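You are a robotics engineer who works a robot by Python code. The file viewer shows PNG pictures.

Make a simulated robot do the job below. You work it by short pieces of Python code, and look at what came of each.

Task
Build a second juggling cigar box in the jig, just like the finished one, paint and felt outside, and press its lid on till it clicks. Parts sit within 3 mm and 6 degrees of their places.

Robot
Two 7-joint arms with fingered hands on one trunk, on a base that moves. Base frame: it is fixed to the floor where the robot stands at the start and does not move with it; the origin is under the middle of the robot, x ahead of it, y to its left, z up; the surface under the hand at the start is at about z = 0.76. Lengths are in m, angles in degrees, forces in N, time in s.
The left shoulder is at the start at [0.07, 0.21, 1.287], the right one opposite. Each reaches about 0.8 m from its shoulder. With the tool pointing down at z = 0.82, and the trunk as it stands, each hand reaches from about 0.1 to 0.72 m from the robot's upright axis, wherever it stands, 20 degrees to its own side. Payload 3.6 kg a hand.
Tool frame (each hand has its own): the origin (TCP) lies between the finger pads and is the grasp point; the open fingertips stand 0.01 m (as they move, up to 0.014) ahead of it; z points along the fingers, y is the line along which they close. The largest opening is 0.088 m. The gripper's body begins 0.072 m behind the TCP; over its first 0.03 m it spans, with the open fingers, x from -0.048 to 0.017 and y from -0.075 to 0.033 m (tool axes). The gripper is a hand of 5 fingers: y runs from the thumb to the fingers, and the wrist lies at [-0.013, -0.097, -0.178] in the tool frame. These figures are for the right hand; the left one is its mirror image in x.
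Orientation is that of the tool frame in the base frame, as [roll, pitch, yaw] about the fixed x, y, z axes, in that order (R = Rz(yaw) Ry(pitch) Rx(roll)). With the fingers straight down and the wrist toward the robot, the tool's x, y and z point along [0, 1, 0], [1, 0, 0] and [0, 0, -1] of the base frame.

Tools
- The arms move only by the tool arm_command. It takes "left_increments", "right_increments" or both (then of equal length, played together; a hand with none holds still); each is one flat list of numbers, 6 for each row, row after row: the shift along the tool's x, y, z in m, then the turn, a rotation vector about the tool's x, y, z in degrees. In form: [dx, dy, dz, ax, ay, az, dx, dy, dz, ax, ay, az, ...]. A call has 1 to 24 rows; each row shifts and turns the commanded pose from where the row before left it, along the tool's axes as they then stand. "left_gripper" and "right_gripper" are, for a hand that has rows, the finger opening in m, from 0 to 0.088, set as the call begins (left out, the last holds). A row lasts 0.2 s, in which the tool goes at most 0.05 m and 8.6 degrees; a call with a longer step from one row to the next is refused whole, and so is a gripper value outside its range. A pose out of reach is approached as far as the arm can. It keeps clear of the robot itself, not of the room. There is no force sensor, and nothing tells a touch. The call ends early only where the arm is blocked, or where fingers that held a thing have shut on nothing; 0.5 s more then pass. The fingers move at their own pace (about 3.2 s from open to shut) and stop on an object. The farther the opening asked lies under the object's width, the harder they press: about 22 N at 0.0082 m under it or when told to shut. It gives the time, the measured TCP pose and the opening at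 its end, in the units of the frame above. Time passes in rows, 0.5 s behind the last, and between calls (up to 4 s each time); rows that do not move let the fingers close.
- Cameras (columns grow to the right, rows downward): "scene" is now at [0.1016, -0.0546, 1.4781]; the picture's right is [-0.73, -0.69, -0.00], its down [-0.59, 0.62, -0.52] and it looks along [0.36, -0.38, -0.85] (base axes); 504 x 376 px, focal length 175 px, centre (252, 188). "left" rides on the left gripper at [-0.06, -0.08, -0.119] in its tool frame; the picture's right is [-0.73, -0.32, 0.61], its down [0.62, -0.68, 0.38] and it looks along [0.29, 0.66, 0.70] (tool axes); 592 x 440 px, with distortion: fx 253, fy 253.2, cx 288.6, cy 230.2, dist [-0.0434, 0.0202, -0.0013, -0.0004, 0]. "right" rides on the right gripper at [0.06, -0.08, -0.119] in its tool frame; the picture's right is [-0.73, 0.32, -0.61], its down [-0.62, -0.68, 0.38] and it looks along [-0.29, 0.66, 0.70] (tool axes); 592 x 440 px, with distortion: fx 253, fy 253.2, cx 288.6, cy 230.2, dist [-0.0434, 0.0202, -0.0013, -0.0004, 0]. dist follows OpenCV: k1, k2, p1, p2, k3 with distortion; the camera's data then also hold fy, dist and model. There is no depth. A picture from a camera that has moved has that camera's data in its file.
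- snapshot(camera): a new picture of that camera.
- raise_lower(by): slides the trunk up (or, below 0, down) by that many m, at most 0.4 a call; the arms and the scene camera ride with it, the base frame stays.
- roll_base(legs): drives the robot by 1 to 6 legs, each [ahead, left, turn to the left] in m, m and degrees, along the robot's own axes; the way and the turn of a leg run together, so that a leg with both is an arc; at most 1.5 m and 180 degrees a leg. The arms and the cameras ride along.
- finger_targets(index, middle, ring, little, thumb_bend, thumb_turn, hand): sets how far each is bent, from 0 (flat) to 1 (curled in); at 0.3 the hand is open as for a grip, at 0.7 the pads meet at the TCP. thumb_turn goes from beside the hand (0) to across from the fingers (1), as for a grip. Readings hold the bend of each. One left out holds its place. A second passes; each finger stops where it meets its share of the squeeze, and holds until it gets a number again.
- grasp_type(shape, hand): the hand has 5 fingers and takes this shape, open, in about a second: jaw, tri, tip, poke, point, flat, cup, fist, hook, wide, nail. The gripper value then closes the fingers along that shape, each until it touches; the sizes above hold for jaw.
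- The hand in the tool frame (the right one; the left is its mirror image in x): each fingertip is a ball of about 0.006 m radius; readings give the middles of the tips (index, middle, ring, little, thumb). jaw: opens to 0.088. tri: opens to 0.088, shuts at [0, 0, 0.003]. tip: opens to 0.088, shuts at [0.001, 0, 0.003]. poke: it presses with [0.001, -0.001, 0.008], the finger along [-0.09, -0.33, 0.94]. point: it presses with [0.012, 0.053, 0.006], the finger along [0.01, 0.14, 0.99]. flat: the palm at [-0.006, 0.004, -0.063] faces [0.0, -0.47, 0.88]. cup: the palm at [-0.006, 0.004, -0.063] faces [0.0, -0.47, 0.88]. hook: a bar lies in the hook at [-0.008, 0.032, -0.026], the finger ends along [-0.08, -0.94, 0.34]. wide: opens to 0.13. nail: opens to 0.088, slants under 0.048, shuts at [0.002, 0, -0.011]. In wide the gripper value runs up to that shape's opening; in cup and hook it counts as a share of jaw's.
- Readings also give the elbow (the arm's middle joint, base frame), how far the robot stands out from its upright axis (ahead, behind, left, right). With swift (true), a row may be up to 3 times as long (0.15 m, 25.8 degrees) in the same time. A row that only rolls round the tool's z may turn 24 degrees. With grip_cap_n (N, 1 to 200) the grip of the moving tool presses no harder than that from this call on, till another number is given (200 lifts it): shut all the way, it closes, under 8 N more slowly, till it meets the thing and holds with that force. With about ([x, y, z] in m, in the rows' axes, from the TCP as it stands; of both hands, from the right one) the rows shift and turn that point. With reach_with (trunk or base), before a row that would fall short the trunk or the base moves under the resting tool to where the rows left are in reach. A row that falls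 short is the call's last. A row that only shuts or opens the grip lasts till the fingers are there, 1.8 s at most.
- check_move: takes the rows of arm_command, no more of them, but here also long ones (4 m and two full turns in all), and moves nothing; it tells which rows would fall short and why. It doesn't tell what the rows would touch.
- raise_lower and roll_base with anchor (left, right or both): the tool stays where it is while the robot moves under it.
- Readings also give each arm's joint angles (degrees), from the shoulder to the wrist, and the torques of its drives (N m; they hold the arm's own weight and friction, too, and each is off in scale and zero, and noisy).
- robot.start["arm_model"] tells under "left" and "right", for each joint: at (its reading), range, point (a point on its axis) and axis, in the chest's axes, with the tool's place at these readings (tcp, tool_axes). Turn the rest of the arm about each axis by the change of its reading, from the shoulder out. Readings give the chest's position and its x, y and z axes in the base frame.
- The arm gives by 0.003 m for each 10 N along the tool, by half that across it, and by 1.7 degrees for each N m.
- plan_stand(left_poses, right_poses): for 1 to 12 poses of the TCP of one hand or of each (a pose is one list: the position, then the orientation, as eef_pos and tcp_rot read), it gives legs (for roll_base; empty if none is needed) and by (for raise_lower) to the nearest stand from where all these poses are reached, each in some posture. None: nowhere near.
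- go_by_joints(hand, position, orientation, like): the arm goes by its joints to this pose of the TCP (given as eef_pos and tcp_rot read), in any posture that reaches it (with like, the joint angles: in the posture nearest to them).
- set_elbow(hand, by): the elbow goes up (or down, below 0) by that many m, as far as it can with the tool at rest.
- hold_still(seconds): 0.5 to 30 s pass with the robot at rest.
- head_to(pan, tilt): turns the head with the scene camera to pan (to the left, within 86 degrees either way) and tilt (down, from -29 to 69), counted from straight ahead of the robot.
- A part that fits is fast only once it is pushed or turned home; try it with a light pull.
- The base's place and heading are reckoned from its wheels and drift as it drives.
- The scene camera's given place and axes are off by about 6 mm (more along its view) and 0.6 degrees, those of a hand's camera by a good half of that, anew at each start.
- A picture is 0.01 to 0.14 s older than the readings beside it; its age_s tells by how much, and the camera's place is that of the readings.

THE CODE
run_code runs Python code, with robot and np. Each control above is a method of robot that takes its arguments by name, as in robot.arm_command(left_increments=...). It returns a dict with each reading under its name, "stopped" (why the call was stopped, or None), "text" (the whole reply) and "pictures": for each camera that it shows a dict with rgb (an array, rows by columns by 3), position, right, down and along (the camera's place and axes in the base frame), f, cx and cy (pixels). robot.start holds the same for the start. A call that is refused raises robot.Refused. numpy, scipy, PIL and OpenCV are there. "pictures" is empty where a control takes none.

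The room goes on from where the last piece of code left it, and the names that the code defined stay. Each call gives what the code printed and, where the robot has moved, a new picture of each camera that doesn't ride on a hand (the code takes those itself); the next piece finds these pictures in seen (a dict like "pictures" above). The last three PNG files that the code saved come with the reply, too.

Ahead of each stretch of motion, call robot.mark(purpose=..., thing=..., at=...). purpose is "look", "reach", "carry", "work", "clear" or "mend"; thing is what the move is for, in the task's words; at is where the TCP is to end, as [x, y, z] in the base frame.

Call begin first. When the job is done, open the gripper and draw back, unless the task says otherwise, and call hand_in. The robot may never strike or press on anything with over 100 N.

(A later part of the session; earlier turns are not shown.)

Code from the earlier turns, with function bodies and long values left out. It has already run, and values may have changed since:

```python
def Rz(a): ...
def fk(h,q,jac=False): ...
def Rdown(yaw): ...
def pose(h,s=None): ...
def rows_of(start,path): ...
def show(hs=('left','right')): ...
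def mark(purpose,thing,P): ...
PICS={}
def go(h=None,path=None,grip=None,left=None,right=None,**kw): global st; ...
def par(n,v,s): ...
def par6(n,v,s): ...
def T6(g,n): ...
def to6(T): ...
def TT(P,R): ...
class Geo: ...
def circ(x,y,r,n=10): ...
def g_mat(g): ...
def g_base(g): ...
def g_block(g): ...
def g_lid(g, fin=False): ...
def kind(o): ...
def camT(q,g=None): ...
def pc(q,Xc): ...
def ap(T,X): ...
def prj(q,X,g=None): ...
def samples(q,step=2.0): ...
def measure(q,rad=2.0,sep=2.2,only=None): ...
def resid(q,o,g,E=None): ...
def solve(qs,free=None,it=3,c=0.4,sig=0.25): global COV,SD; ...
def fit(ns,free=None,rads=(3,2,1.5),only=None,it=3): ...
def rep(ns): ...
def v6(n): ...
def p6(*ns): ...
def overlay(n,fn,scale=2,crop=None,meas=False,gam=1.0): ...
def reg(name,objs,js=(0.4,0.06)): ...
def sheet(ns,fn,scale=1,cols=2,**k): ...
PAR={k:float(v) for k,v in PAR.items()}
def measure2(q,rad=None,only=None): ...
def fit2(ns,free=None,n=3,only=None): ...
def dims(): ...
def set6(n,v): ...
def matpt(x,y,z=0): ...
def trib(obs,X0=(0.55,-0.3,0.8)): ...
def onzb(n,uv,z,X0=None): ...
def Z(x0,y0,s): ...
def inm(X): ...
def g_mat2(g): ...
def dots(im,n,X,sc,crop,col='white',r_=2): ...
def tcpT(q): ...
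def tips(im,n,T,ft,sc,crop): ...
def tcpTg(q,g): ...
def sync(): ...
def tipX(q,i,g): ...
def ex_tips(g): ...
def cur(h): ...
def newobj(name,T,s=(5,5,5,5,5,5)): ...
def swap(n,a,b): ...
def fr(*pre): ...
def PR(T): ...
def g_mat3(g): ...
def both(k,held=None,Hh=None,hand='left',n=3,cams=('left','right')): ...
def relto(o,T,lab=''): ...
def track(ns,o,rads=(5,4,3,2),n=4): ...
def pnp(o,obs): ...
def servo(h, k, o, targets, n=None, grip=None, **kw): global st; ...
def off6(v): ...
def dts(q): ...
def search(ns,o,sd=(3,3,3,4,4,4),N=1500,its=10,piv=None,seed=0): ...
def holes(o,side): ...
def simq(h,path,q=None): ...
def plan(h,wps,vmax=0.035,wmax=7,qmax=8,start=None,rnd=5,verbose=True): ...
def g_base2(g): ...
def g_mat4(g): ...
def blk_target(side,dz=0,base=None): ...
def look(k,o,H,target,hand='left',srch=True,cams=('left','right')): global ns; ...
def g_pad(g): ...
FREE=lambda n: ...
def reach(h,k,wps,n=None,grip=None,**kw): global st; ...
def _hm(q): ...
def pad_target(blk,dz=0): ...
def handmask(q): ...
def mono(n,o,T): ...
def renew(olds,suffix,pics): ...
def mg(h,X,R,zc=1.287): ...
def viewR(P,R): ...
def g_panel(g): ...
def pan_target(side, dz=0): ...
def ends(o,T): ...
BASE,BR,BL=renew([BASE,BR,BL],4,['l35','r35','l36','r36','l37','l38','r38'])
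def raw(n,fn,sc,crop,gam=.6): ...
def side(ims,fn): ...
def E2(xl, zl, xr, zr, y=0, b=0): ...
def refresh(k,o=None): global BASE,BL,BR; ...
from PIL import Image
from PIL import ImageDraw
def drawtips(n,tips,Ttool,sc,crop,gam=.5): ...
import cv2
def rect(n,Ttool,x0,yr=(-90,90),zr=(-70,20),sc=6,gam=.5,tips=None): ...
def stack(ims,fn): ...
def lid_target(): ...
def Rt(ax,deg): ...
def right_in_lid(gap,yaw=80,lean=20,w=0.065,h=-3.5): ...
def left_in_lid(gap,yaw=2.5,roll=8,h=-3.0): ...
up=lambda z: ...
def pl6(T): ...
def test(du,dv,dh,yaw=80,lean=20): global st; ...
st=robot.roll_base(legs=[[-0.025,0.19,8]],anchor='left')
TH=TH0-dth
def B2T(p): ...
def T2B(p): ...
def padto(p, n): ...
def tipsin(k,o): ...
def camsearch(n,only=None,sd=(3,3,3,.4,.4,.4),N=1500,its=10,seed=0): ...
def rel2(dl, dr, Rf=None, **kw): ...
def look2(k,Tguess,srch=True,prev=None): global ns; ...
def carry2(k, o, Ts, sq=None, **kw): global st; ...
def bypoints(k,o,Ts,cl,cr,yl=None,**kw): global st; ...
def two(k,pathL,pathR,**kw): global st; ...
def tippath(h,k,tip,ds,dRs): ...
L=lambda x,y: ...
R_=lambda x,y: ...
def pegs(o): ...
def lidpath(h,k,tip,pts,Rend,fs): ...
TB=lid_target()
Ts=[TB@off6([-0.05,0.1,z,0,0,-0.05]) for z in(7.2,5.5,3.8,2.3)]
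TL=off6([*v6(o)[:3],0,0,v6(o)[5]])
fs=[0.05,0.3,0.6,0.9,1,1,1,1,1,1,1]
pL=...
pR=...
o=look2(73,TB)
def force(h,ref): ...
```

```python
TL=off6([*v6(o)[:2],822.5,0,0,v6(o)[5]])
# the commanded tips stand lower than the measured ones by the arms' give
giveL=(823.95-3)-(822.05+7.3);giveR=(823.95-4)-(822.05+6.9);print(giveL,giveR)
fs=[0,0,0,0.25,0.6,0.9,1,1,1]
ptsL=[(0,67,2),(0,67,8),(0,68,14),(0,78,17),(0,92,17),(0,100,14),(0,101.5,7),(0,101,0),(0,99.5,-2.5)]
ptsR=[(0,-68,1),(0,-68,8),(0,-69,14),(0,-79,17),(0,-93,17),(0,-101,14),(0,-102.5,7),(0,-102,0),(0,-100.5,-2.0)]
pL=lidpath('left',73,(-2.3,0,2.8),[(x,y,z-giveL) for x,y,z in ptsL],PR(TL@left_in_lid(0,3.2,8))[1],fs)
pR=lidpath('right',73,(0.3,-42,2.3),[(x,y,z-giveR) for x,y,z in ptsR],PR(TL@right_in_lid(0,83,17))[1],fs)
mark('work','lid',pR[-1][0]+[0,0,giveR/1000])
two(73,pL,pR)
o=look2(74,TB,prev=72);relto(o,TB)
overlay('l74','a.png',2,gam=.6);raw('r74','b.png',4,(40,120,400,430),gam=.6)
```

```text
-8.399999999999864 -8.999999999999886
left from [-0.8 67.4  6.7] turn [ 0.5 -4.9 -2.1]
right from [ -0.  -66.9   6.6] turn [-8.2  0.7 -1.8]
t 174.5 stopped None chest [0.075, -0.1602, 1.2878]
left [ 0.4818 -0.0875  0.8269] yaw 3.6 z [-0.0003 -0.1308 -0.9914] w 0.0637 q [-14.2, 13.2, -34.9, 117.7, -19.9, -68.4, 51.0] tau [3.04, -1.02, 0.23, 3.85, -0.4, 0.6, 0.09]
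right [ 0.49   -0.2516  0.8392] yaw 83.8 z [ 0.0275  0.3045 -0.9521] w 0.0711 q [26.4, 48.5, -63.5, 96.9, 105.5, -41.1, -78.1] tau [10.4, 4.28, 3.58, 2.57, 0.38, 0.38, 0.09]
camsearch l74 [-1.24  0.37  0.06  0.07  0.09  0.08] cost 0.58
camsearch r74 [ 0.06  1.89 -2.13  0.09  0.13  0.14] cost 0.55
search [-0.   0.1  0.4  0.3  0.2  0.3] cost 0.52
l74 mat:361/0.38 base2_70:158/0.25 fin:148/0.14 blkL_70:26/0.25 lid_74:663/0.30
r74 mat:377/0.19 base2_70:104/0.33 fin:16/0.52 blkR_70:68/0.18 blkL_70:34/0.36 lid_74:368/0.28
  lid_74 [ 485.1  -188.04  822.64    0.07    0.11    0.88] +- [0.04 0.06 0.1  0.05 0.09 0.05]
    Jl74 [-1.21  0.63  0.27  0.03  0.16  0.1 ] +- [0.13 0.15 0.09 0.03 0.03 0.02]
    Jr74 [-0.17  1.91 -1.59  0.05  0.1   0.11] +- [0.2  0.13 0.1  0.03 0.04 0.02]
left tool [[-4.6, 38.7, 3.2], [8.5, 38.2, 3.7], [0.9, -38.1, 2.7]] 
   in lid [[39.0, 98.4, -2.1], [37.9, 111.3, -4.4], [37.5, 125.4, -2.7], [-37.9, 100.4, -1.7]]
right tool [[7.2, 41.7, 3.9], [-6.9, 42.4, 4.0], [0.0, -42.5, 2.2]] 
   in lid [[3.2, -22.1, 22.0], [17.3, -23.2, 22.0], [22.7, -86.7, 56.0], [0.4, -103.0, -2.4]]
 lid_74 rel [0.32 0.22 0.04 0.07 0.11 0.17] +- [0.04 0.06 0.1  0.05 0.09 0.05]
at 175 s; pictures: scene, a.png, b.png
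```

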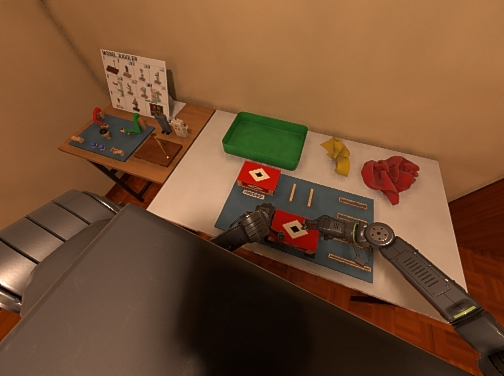

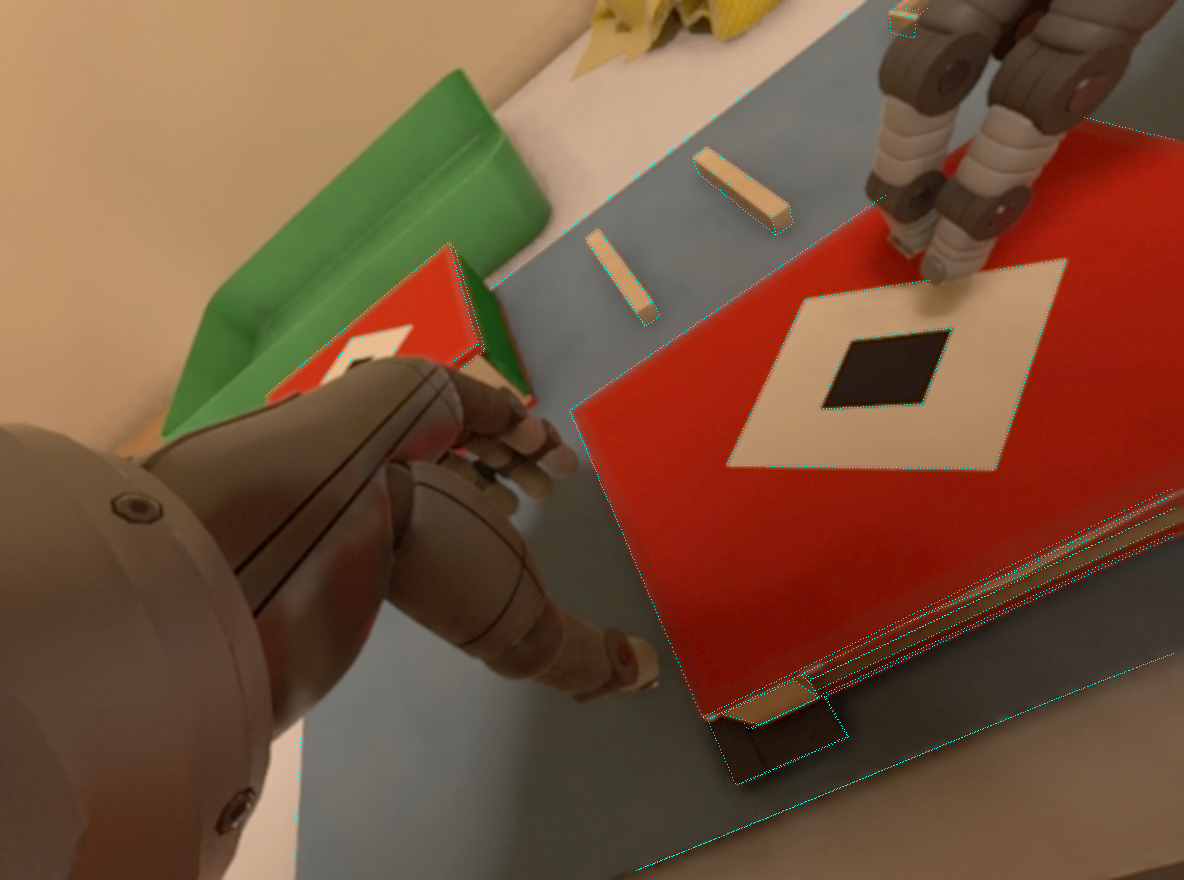

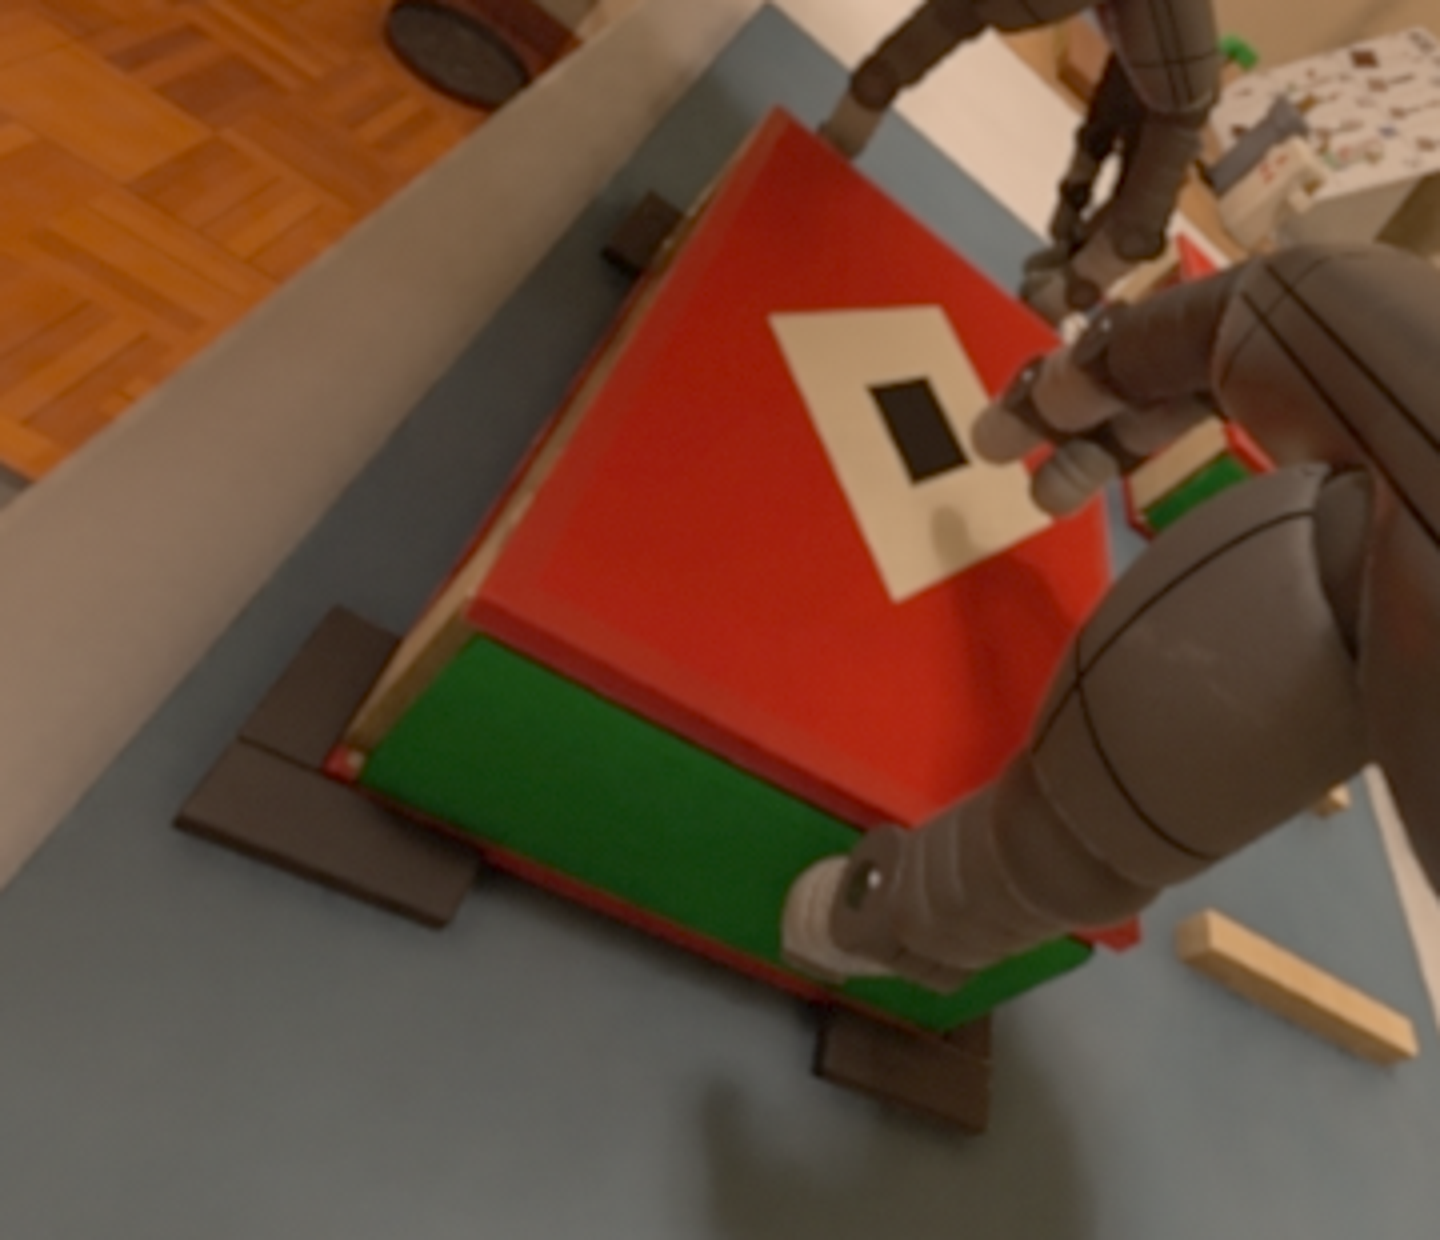

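```python
mark('work','lid',pose('right')[0]+[0,0.0126,0.003])
ref={h:st[h+'_joint torques'] for h in('left','right')}
rel2([(0,-3,-1),(0,-6,-1.3),(0,-8.2,-1.3),(0,-8.2,-1.3),(0,-8.2,0),(0,-8.2,1.5),(0,-8.2,2.7)],[(0,5.5,-.7),(0,10,-.8),(0,12.6,-.8),(0,12.6,-.8),(0,12.6,0.5),(0,12.6,2),(0,12.6,3.2)],TB[:3,:3])
o=look2(75,up(.001)@TB);relto(o,TB)
for h in('left','right'): print(h,'force',force(h,ref[h]))
overlay('l75','a.png',2,gam=.6);overlay('r75','b.png',4,(40,120,400,430),gam=.6)
```

```text
t 176.7 stopped None chest [0.0753, -0.1605, 1.2877]
left [ 0.4836 -0.0942  0.8287] yaw 3.8 z [ 0.0003 -0.1325 -0.9912] w 0.0641 q [-13.8, 11.9, -35.5, 117.2, -20.9, -69.0, 51.0] tau [2.91, -2.82, -2.29, 5.15, 0.46, 1.77, 0.17]
right [ 0.4895 -0.2386  0.8425] yaw 83.7 z [ 0.0279  0.3028 -0.9526] w 0.0735 q [27.0, 47.5, -64.5, 98.1, 102.8, -40.1, -74.9] tau [10.98, 2.55, 3.61, 4.87, 1.0, 0.53, 0.14]
camsearch l75 [-1.29 -0.89 -0.7   0.02  0.07 -0.02] cost 0.62
camsearch r75 [-1.84  3.5  -0.72  0.04  0.2   0.04] cost 0.50
search [-0.  -0.6  0.2  0.6 -0.4  0. ] cost 0.53
l75 mat:349/0.47 base2_70:177/0.36 fin:131/0.12 blkL_70:35/0.26 lid_75:616/0.29
r75 mat:361/0.27 base2_70:115/0.56 fin:3/0.28 blkR_70:65/0.31 blkL_70:38/0.17 lid_75:434/0.25
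  lid_75 [ 484.78 -188.91  823.92    0.45   -0.08    0.74] +- [0.04 0.07 0.11 0.04 0.08 0.05]
    Jl75 [-1.11 -0.78 -0.54 -0.    0.11  0.07] +- [0.14 0.15 0.09 0.03 0.03 0.02]
    Jr75 [-0.98  3.63 -0.94  0.11  0.01  0.1 ] +- [0.19 0.12 0.09 0.03 0.04 0.02]
left tool [[-4.6, 38.7, 3.2], [8.5, 38.2, 3.7], [0.7, -38.2, 2.7]] 
   in lid [[38.9, 91.7, -2.8], [37.7, 104.6, -5.1], [37.2, 118.7, -3.4], [-38.2, 92.9, -2.0]]
right tool [[7.2, 41.7, 3.9], [-6.9, 42.4, 4.0], [0.0, -44.5, 2.4]] 
   in lid [[3.3, -8.8, 23.1], [17.4, -9.8, 23.1], [24.2, -72.5, 56.5], [0.5, -91.8, -1.3]]
 lid_75 rel [-0.01 -0.64  1.32  0.45 -0.08  0.04] +- [0.04 0.07 0.11 0.04 0.08 0.05]
left force [-2.2 -4.9  2.4]
right force [-1.6  2.5  4.2]
at 177 s; pictures: scene, a.png, b.png
```

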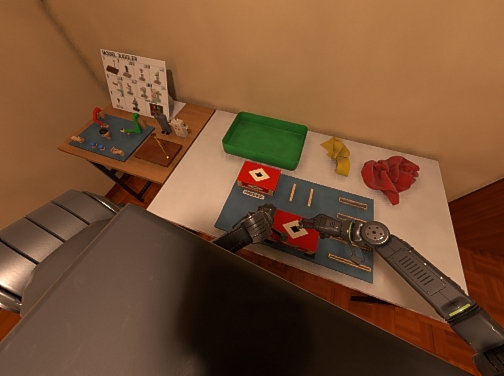

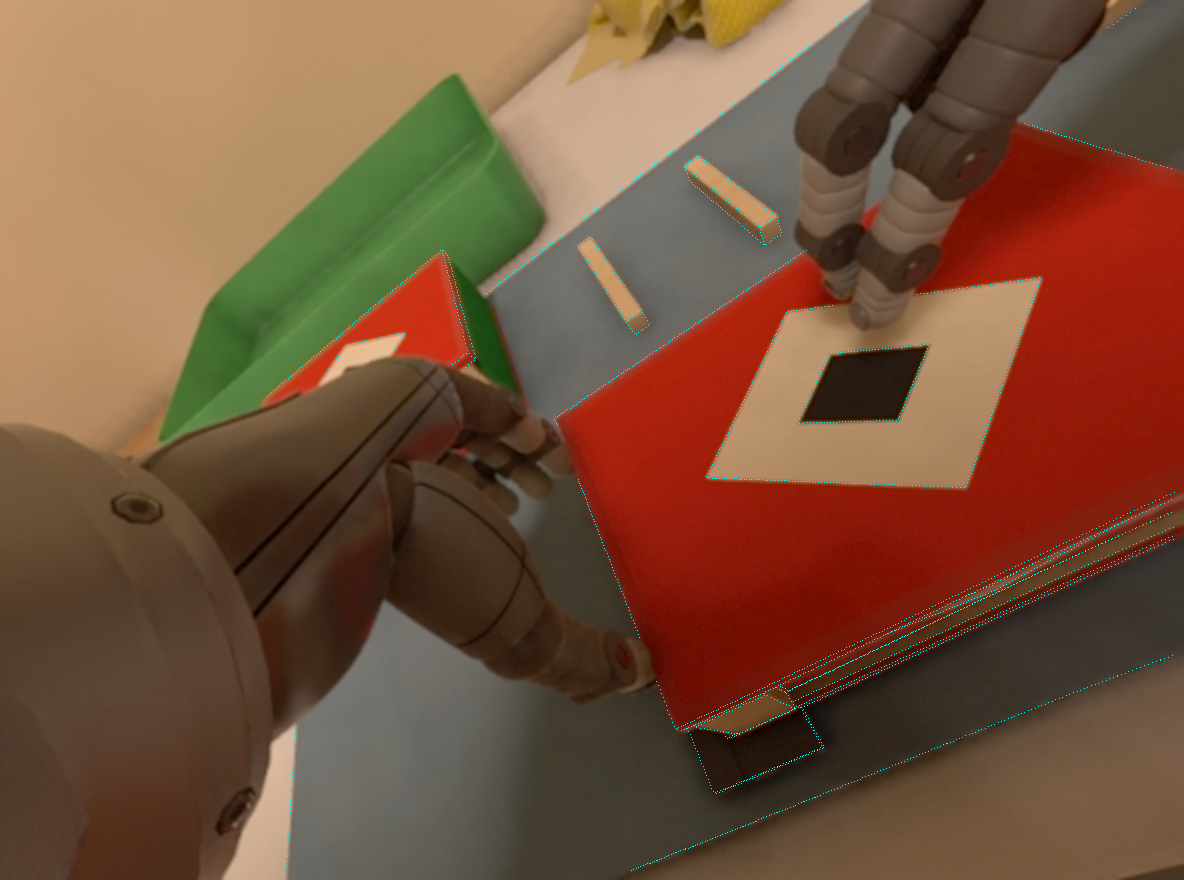

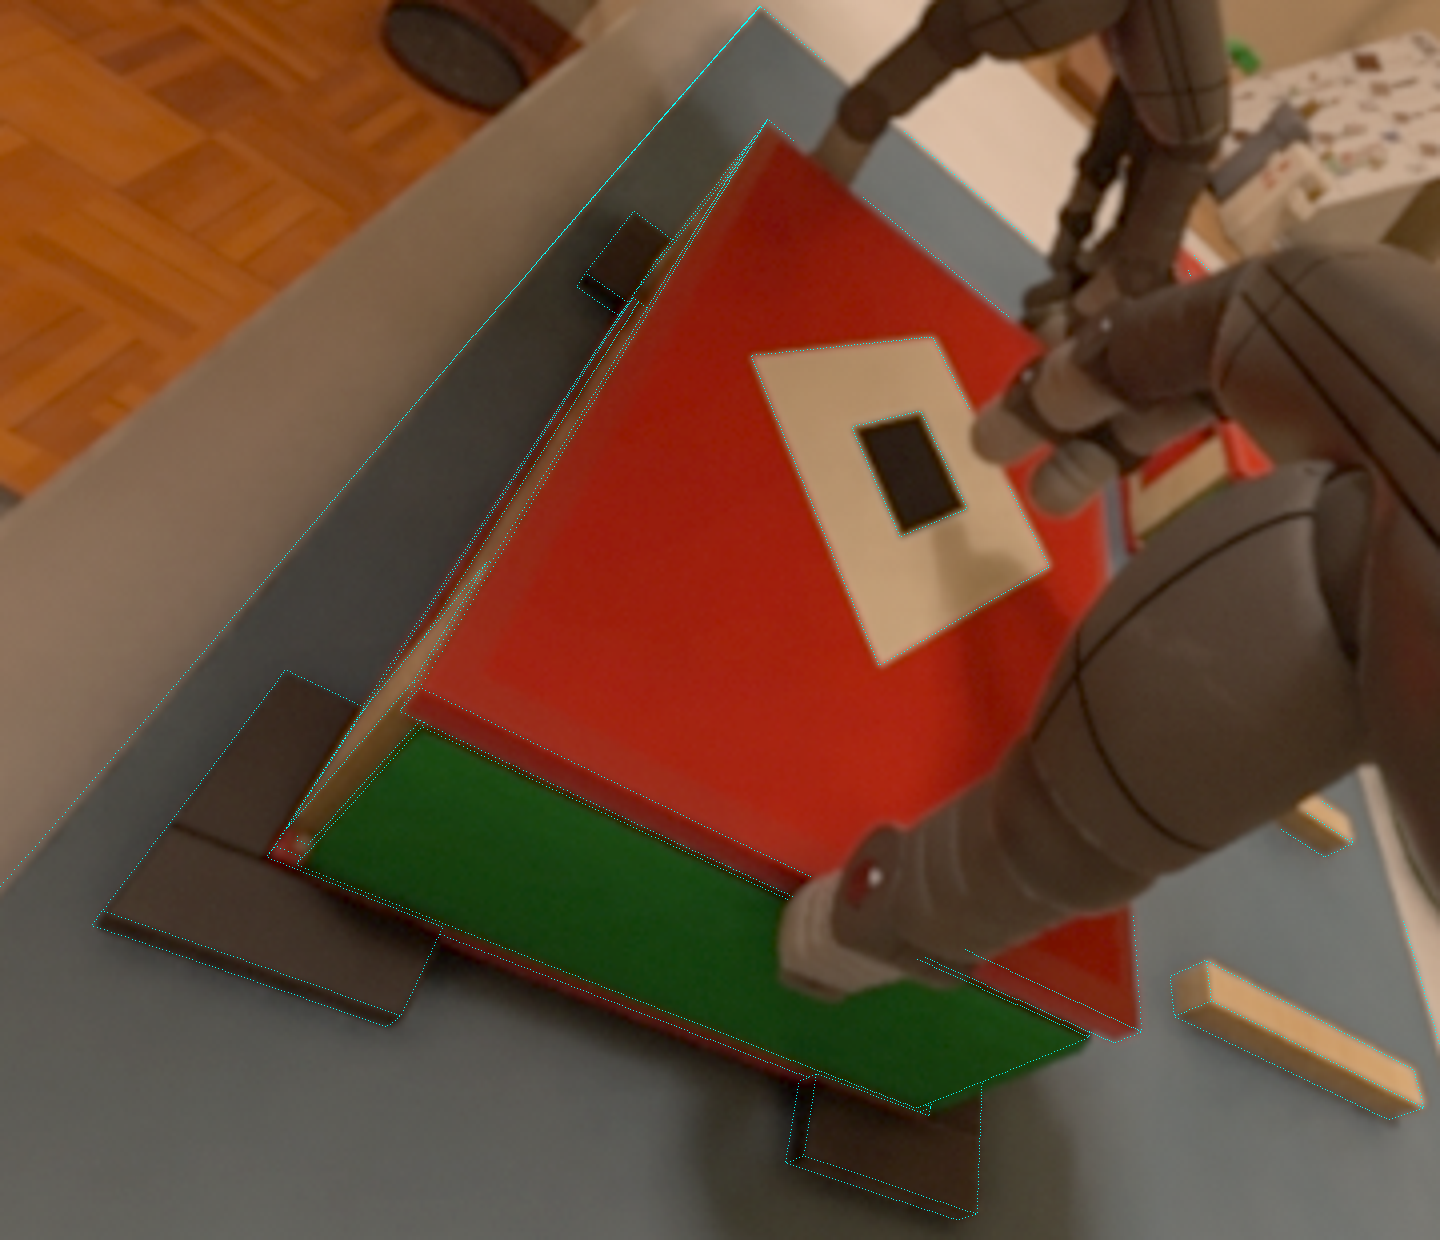

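```python
def rectp(n,T,org,ax,ay,w,h,sc,gam=.5):
    q=PICS[n];Tc=np.linalg.inv(camT(q))@T
    A_,B_=np.meshgrid(np.arange(w*sc)/sc,np.arange(h*sc)/sc);X=(np.array(org)+np.outer(A_.ravel(),ax)+np.outer(B_.ravel(),ay))/1000
    uv=pc(q,ap(Tc,X))-.5;img=(255*(q['f32']/255.)**gam).astype(np.uint8)
    im=Image.fromarray(cv2.remap(img,uv[:,0].reshape(A_.shape).astype(np.float32),uv[:,1].reshape(A_.shape).astype(np.float32),cv2.INTER_CUBIC));d=ImageDraw.Draw(im)
    for z in(0,-6,-49):
        y=(org[2]-z)*sc
        for x in range(0,w*sc,12): d.point([x,y],fill=(0,255,255))
    d.text((3,3),n,fill=(255,255,255));return im
side([rectp('l%d'%k,T6(PAR.get,'lid_%d'%k),(-57.3,95,8),(0,-1,0),(0,0,-1),45,72,9) for k in(72,74,75)],'a.png')
side([rectp('r%d'%k,T6(PAR.get,'lid_%d'%k),(-65,-87.2,8),(1,0,0),(0,0,-1),50,72,9) for k in(72,74,75)],'b.png')
ims=[]
for k in(72,74,75):
    c=prj(PICS['l%d'%k],ap(T6(PAR.get,'lid_%d'%k),np.array([[-.0573,.0874,0]])))[0].astype(int)
    ims.append(raw('l%d'%k,None,9,(c[0]-10,c[1]-40,c[0]+100,c[1]+20),.45))
stack(ims,'c.png')
```

```text
at 177 s; pictures: a.png, b.png, c.png
```

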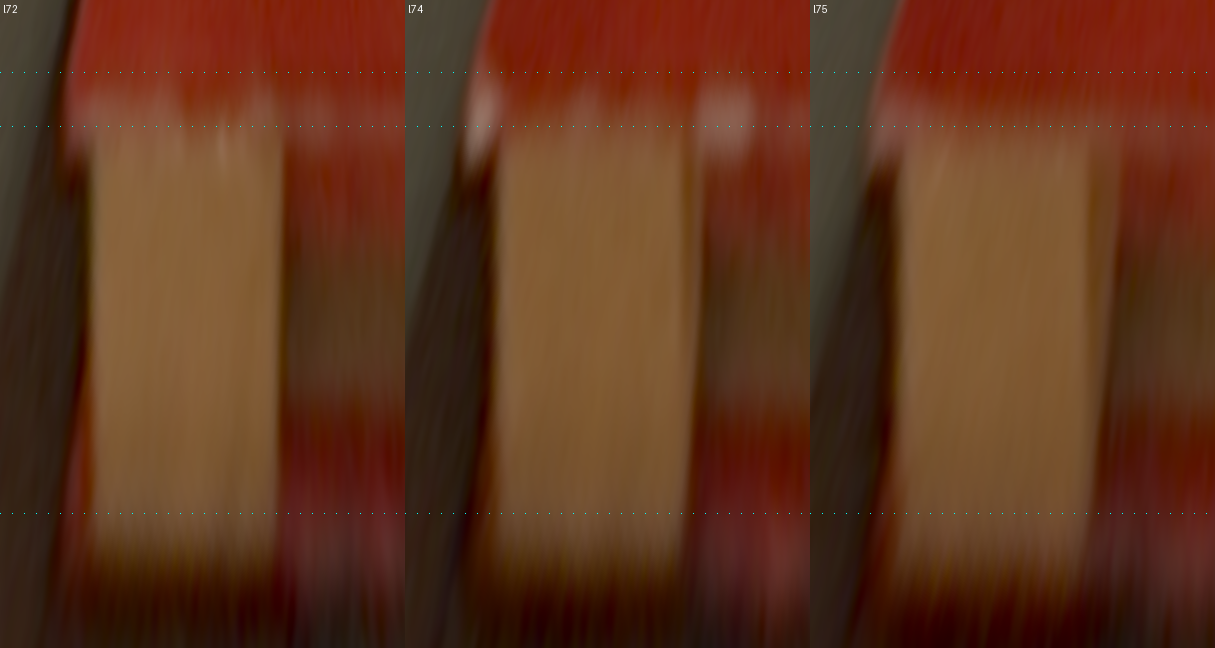

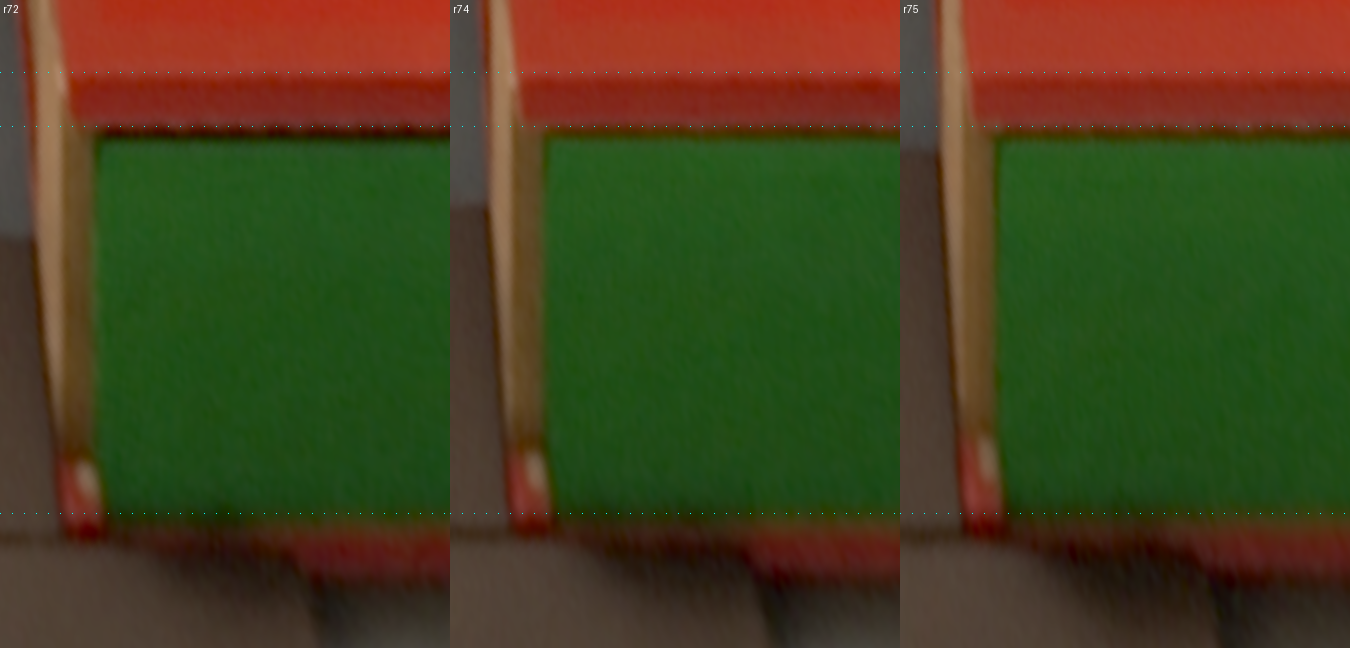

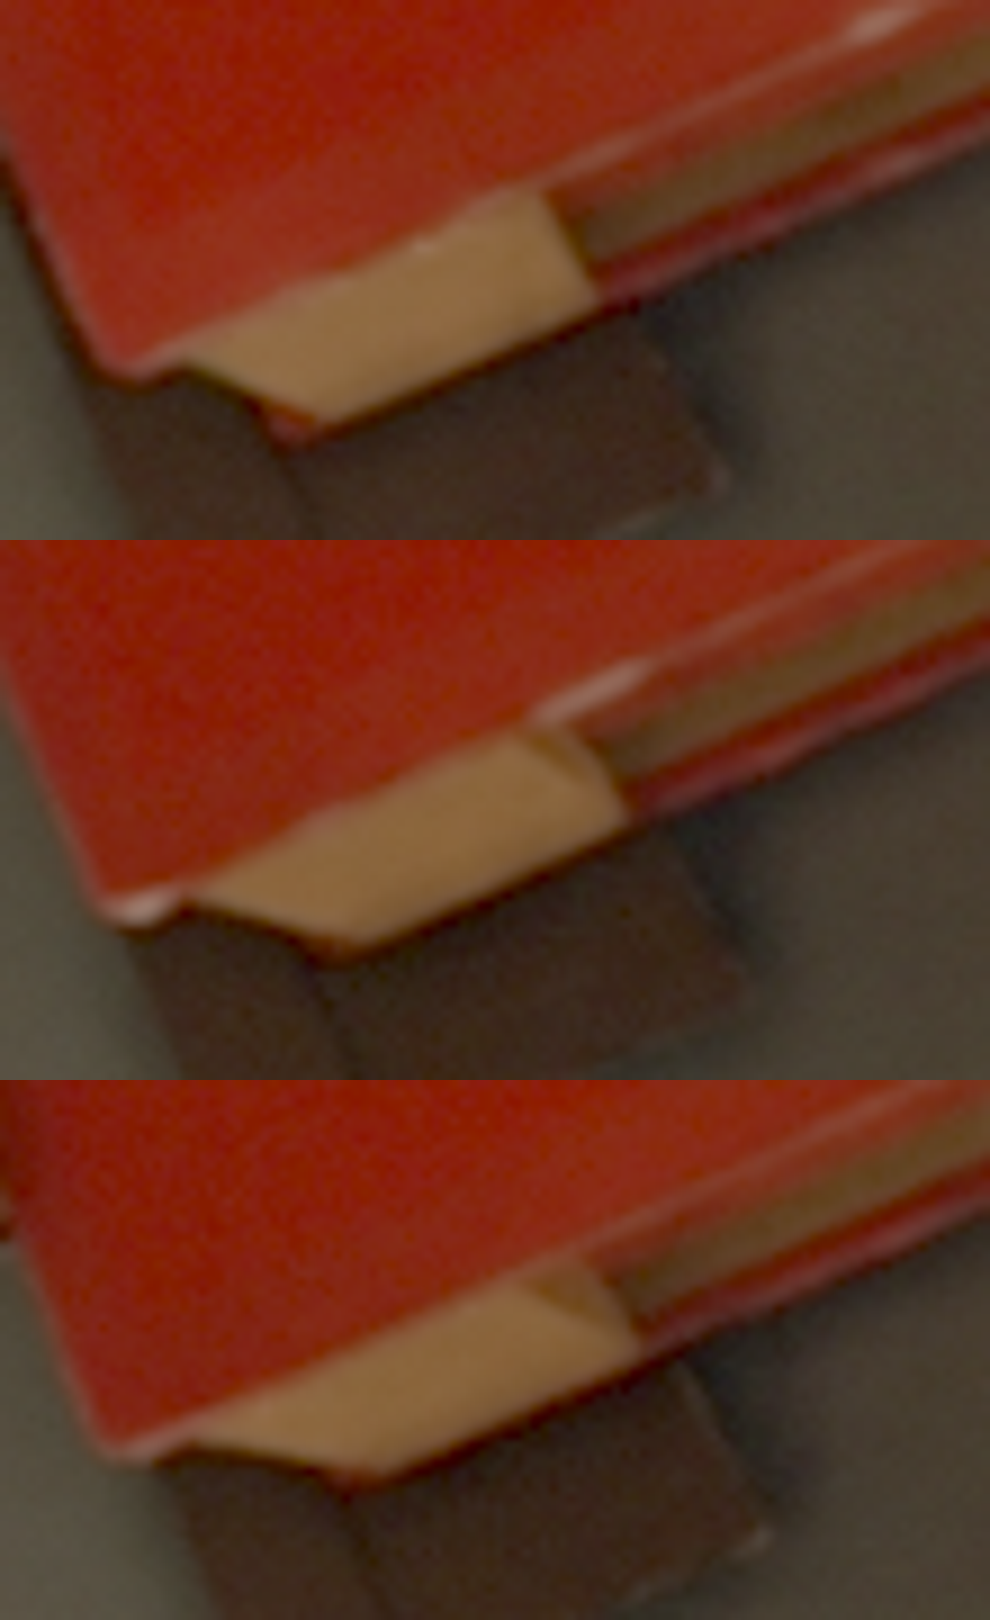

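```python
p6(BASE);refresh(75,o)
mark('clear','lid',pose('right')[0]+[0,-0.022,-0.003])
rel2([(0,0,-2),(0,0.5,-3.6),(0,3,-3.6),(0,8,-3.6),(0,15,-3.4),(0,21,-2)],[(0,0,-1.5),(0,-0.5,-3),(0,-3,-3),(0,-8.5,-3),(0,-16,-2.8),(0,-22,-1.5)],TB[:3,:3],right_gripper=0.088,left_gripper=0.088)
o=look2(76,TB);relto(o,TB);refresh(76,o)
overlay('l76','a.png',2,gam=.6);overlay('r76','b.png',4,(40,120,400,430),gam=.6)
```

```text
base2_70 [ 484.77 -187.31  767.7     0.      0.      0.59] +- [0 0 0 0 0 0]
 blkR_75 rel [ 0.85  0.18 -0.07  0.    0.    0.12] +- [0.1  0.53 0.3  0.   0.   0.22]
 blkL_75 rel [-1.37  0.38  0.07  0.    0.   -0.1 ] +- [0.1  0.3  0.29 0.   0.   0.27]
base2_75 [ 484.82 -187.1   767.69    0.      0.      0.4 ] +- [0.08 0.57 0.1  0.   0.   0.08]
t 178.7 stopped None chest [0.0749, -0.1602, 1.2874]
left [ 0.4825 -0.0732  0.8274] yaw 3.6 z [ 0.0004 -0.1412 -0.99  ] w 0.086 q [-15.3, 15.0, -33.3, 118.9, -18.2, -67.3, 50.7] tau [2.57, 0.09, 0.83, 3.95, -0.33, 0.47, 0.07]
right [ 0.4899 -0.2602  0.8401] yaw 83.8 z [ 0.0259  0.3047 -0.9521] w 0.0809 q [26.7, 49.7, -63.6, 96.9, 107.2, -41.4, -79.5] tau [11.57, 5.35, 3.68, 2.8, 0.4, 0.32, 0.09]
camsearch l76 [-0.44 -0.59  0.18  0.14 -0.    0.07] cost 0.57
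camsearch r76 [-0.3   3.03 -0.94  0.13  0.22  0.17] cost 0.48
search [ 0.2 -0.2 -0.   0.1  0.2  0.4] cost 0.46
l76 mat:375/0.26 base2_75:151/0.37 fin:174/0.19 blkL_75:30/0.50 lid_76:677/0.49
r76 mat:334/0.15 base2_75:96/0.26 fin:23/0.22 blkR_75:66/0.26 blkL_75:33/0.43 lid_76:375/0.22
  lid_76 [ 484.99 -188.32  822.61    0.16    0.07    0.96] +- [0.04 0.06 0.1  0.05 0.09 0.05]
    Jl76 [-0.9  -0.44  0.33  0.1   0.12  0.15] +- [0.13 0.15 0.09 0.03 0.02 0.02]
    Jr76 [-0.51  2.89 -0.81  0.06  0.25  0.17] +- [0.2  0.13 0.12 0.03 0.04 0.02]
left tool [[-4.6, 49.0, 1.6], [9.0, 49.6, 4.0], [-0.3, -49.8, 1.1]] 
   in lid [[49.5, 112.2, -1.6], [49.5, 125.4, -5.9], [49.3, 139.6, -4.0], [-49.4, 111.9, -1.1]]
right tool [[7.2, 49.1, 1.6], [-7.1, 49.7, 3.4], [0.0, -49.8, 1.1]] 
   in lid [[4.1, -24.3, 27.8], [18.5, -24.9, 26.2], [22.3, -94.3, 57.0], [-0.6, -118.7, -2.0]]
 lid_76 rel [ 0.2  -0.05  0.01  0.16  0.07  0.25] +- [0.04 0.06 0.1  0.05 0.09 0.05]
 blkR_76 rel [ 1.42  0.16 -0.13  0.    0.   -0.02] +- [0.1  0.58 0.29 0.   0.   0.25]
 blkL_76 rel [-1.99  0.24  0.05  0.    0.   -0.44] +- [0.1  0.34 0.29 0.   0.   0.33]
base2_76 [ 484.67 -186.94  767.69    0.      0.      0.7 ] +- [0.08 0.22 0.1  0.   0.   0.1 ]
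at 179 s; pictures: scene, a.png, b.png
```

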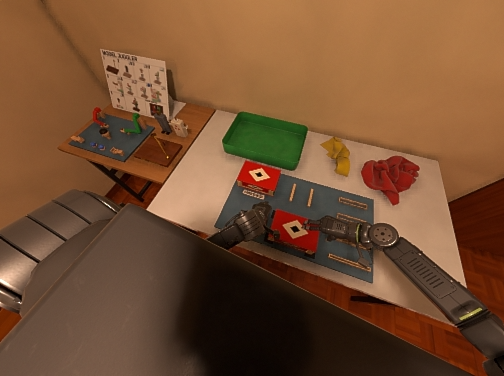

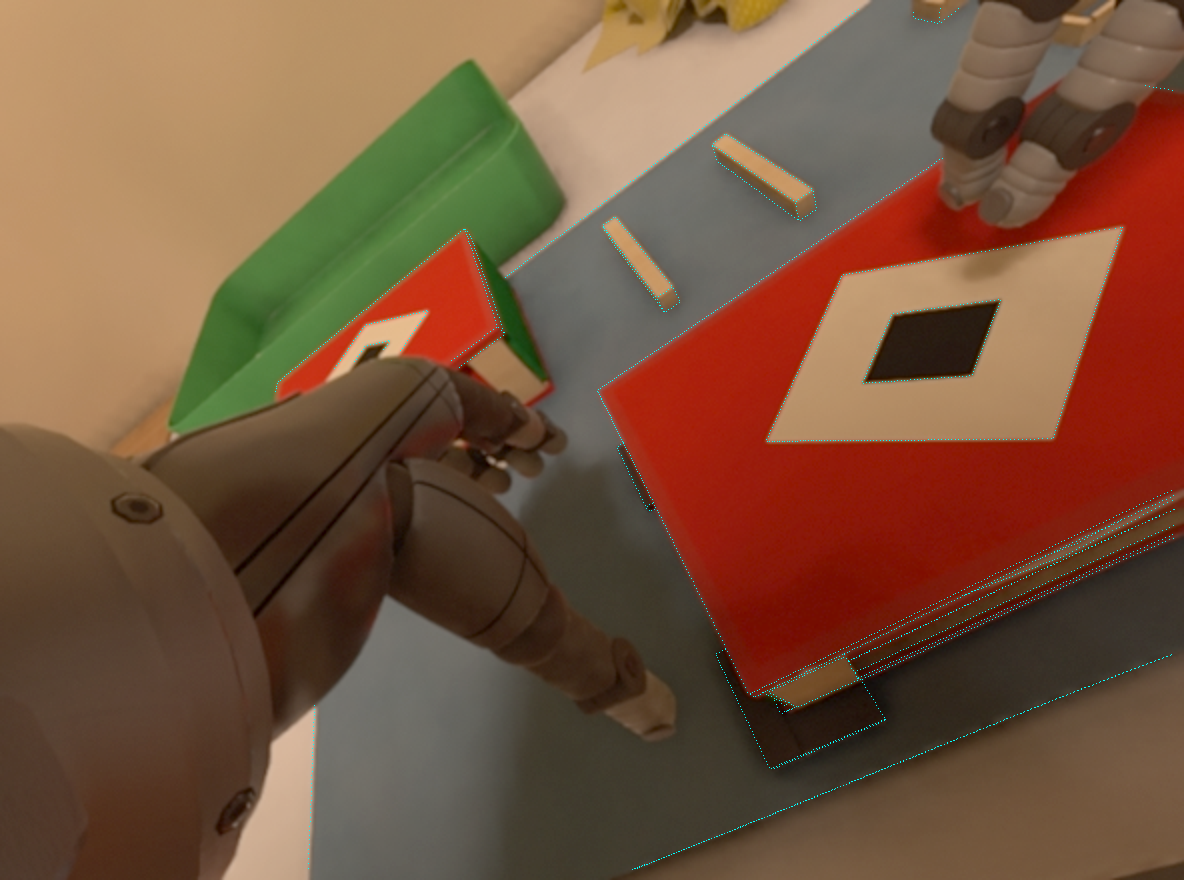

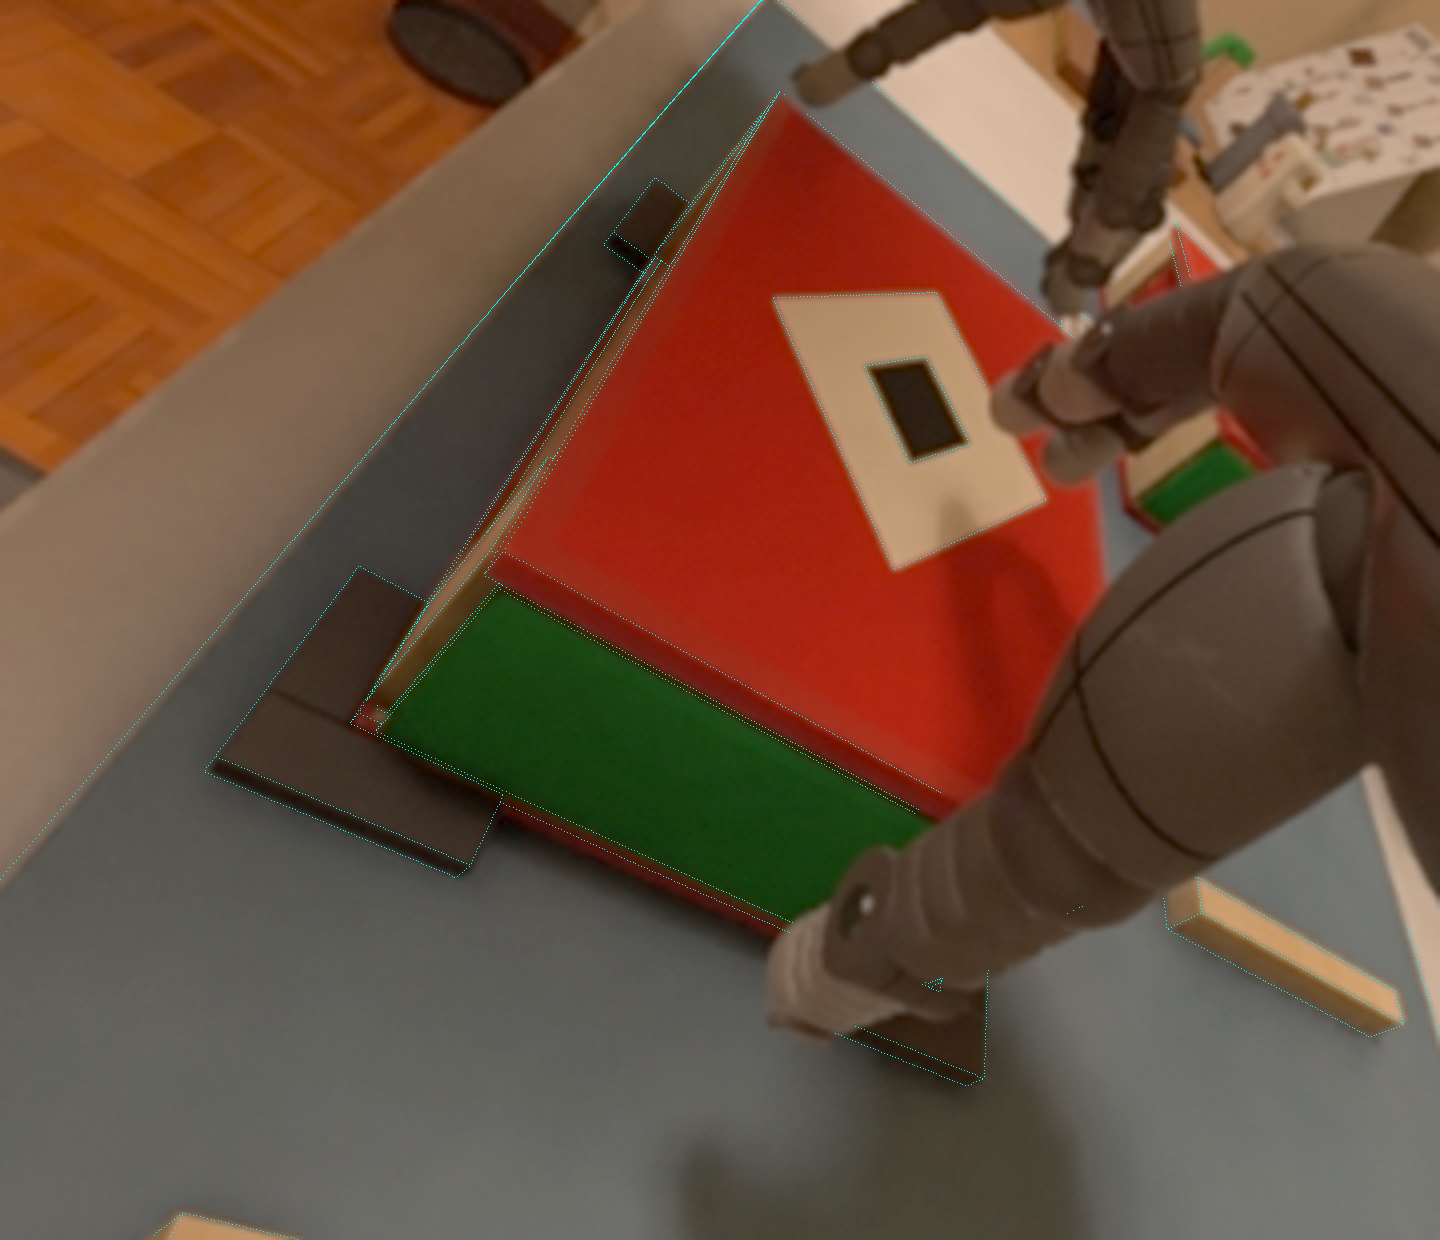

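```python
Pl,Rl=pose('left');Pr,Rr_=pose('right')
PRe=np.array([0.385,-0.45,0.875]);PLe=np.array([0.44,0.01,0.90])
pr=plan('right',[(Pr+[-0.003,-0.02,0.022],Rr_),(PRe,Rdown(68)@Rt('x',-6))],vmax=0.03)
for vm in np.arange(0.03,0.005,-0.0005):
    pl=plan('left',[(Pl+[0,0.02,0.025],Rl),(PLe,Rl)],vmax=vm,verbose=False)
    if len(pl)>=len(pr): break
pr=padto(pr,len(pl))
r=robot.check_move(left_increments=rows_of(pose('left'),pl),right_increments=rows_of(pose('right'),pr));print(r['text'][:200])
if r['text'].startswith('every row'):
    mark('clear','cigar box',PRe);go(left=pl,right=pr);show()
    set6(BASE,[484.8,-188.1,767.69,0,0,0.7])
    o=look2(77,TB);relto(o,TB);refresh(77,o);p6(o);p6('fin')
    overlay('r77','a.png',6,(250,30,450,220),gam=.6);raw('r77','b.png',6,(250,30,450,220),gam=.6);raw('l77','c.png',2,(0,0,592,440),gam=.6)
```

```text
rows 9 q end [  7.  88. -58. 113. 133. -26. -98.] min|q6| 26
every row is in reach
left fingertips at the last pose, as now bent (base frame): [[0.46, -0.168, 0.898], [0.465, -0.155, 0.894], [0.47, -0.142, 0.896], [0.472, -0.127, 0.91], [0.367, -0.134, 0.9]]
ri
t 184.7 stopped None chest [0.074, -0.16, 1.2859]
left [0.4394 0.0099 0.9003] yaw 3.6 z [ 0.0004 -0.1412 -0.99  ] w 0.0868 q [-27.5, 29.9, -22.3, 141.9, -7.8, -73.2, 49.7] tau [1.35, 2.63, 1.86, 3.54, -0.29, 0.51, 0.07]
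right [ 0.385  -0.4495  0.8772] yaw 67.8 z [ 0.0421  0.0939 -0.9947] w 0.0809 q [4.4, 88.6, -55.5, 114.6, 132.0, -24.4, -96.6] tau [6.32, 10.43, 3.33, 1.47, 0.33, 0.07, 0.09]
camsearch l77 [-1.12  0.96 -0.12  0.14  0.01  0.03] cost 0.57
camsearch r77 [-1.49  3.03  1.    0.15  0.22  0.23] cost 0.50
search [ 0.1 -0.6 -0.8  0.2 -0.1  0.3] cost 0.54
l77 mat:381/0.27 base2_76:105/0.48 fin:233/0.15 blkL_76:27/0.21 lid_77:465/0.34
r77 mat:97/0.11 base2_76:40/0.48 fin:139/0.33 blkR_76:22/0.20 blkL_76:26/0.21 lid_77:193/0.16
  lid_77 [ 484.85 -188.72  822.71    0.2     0.03    0.92] +- [0.08 0.09 0.14 0.07 0.11 0.09]
    Jl77 [-1.68  1.13 -0.12  0.08  0.14  0.01] +- [0.23 0.23 0.12 0.04 0.03 0.02]
    Jr77 [ 0.2   2.38 -0.61  0.04  0.06  0.11] +- [0.35 0.32 0.6  0.05 0.05 0.05]
left tool [[-4.6, 49.0, 1.6], [9.0, 49.6, 4.0], [-0.3, -49.8, 1.1]] 
   in lid [[8.6, 197.4, 71.3], [8.5, 210.5, 67.0], [8.3, 224.8, 68.9], [-90.3, 196.9, 72.0]]
right tool [[7.2, 49.1, 1.6], [-7.1, 49.7, 3.4], [0.0, -49.8, 1.1]] 
   in lid [[-90.4, -211.0, 53.4], [-77.0, -215.9, 51.7], [-88.1, -277.2, 96.0], [-122.5, -304.4, 43.6]]
 lid_77 rel [ 0.05 -0.45  0.11  0.2   0.03  0.22] +- [0.08 0.09 0.14 0.07 0.11 0.09]
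 blkR_77 rel [ 0.48  0.28 -0.17  0.    0.    0.3 ] +- [0.32 0.55 0.28 0.   0.   0.37]
 blkL_77 rel [-0.58  0.14 -0.1   0.    0.   -0.13] +- [0.15 0.36 0.27 0.   0.   0.3 ]
base2_77 [ 484.42 -188.06  767.69    0.      0.      0.68] +- [0.16 0.38 0.1  0.   0.   0.2 ]
  lid_77 [ 484.74 -188.77  822.7     0.19    0.02    0.93] +- [0.12 0.13 0.15 0.07 0.11 0.09]
     fin [672.65  18.84 822.62   0.     0.     0.73] +- [0 0 0 0 0 0]
at 185 s; pictures: scene, a.png, b.png, c.png
```

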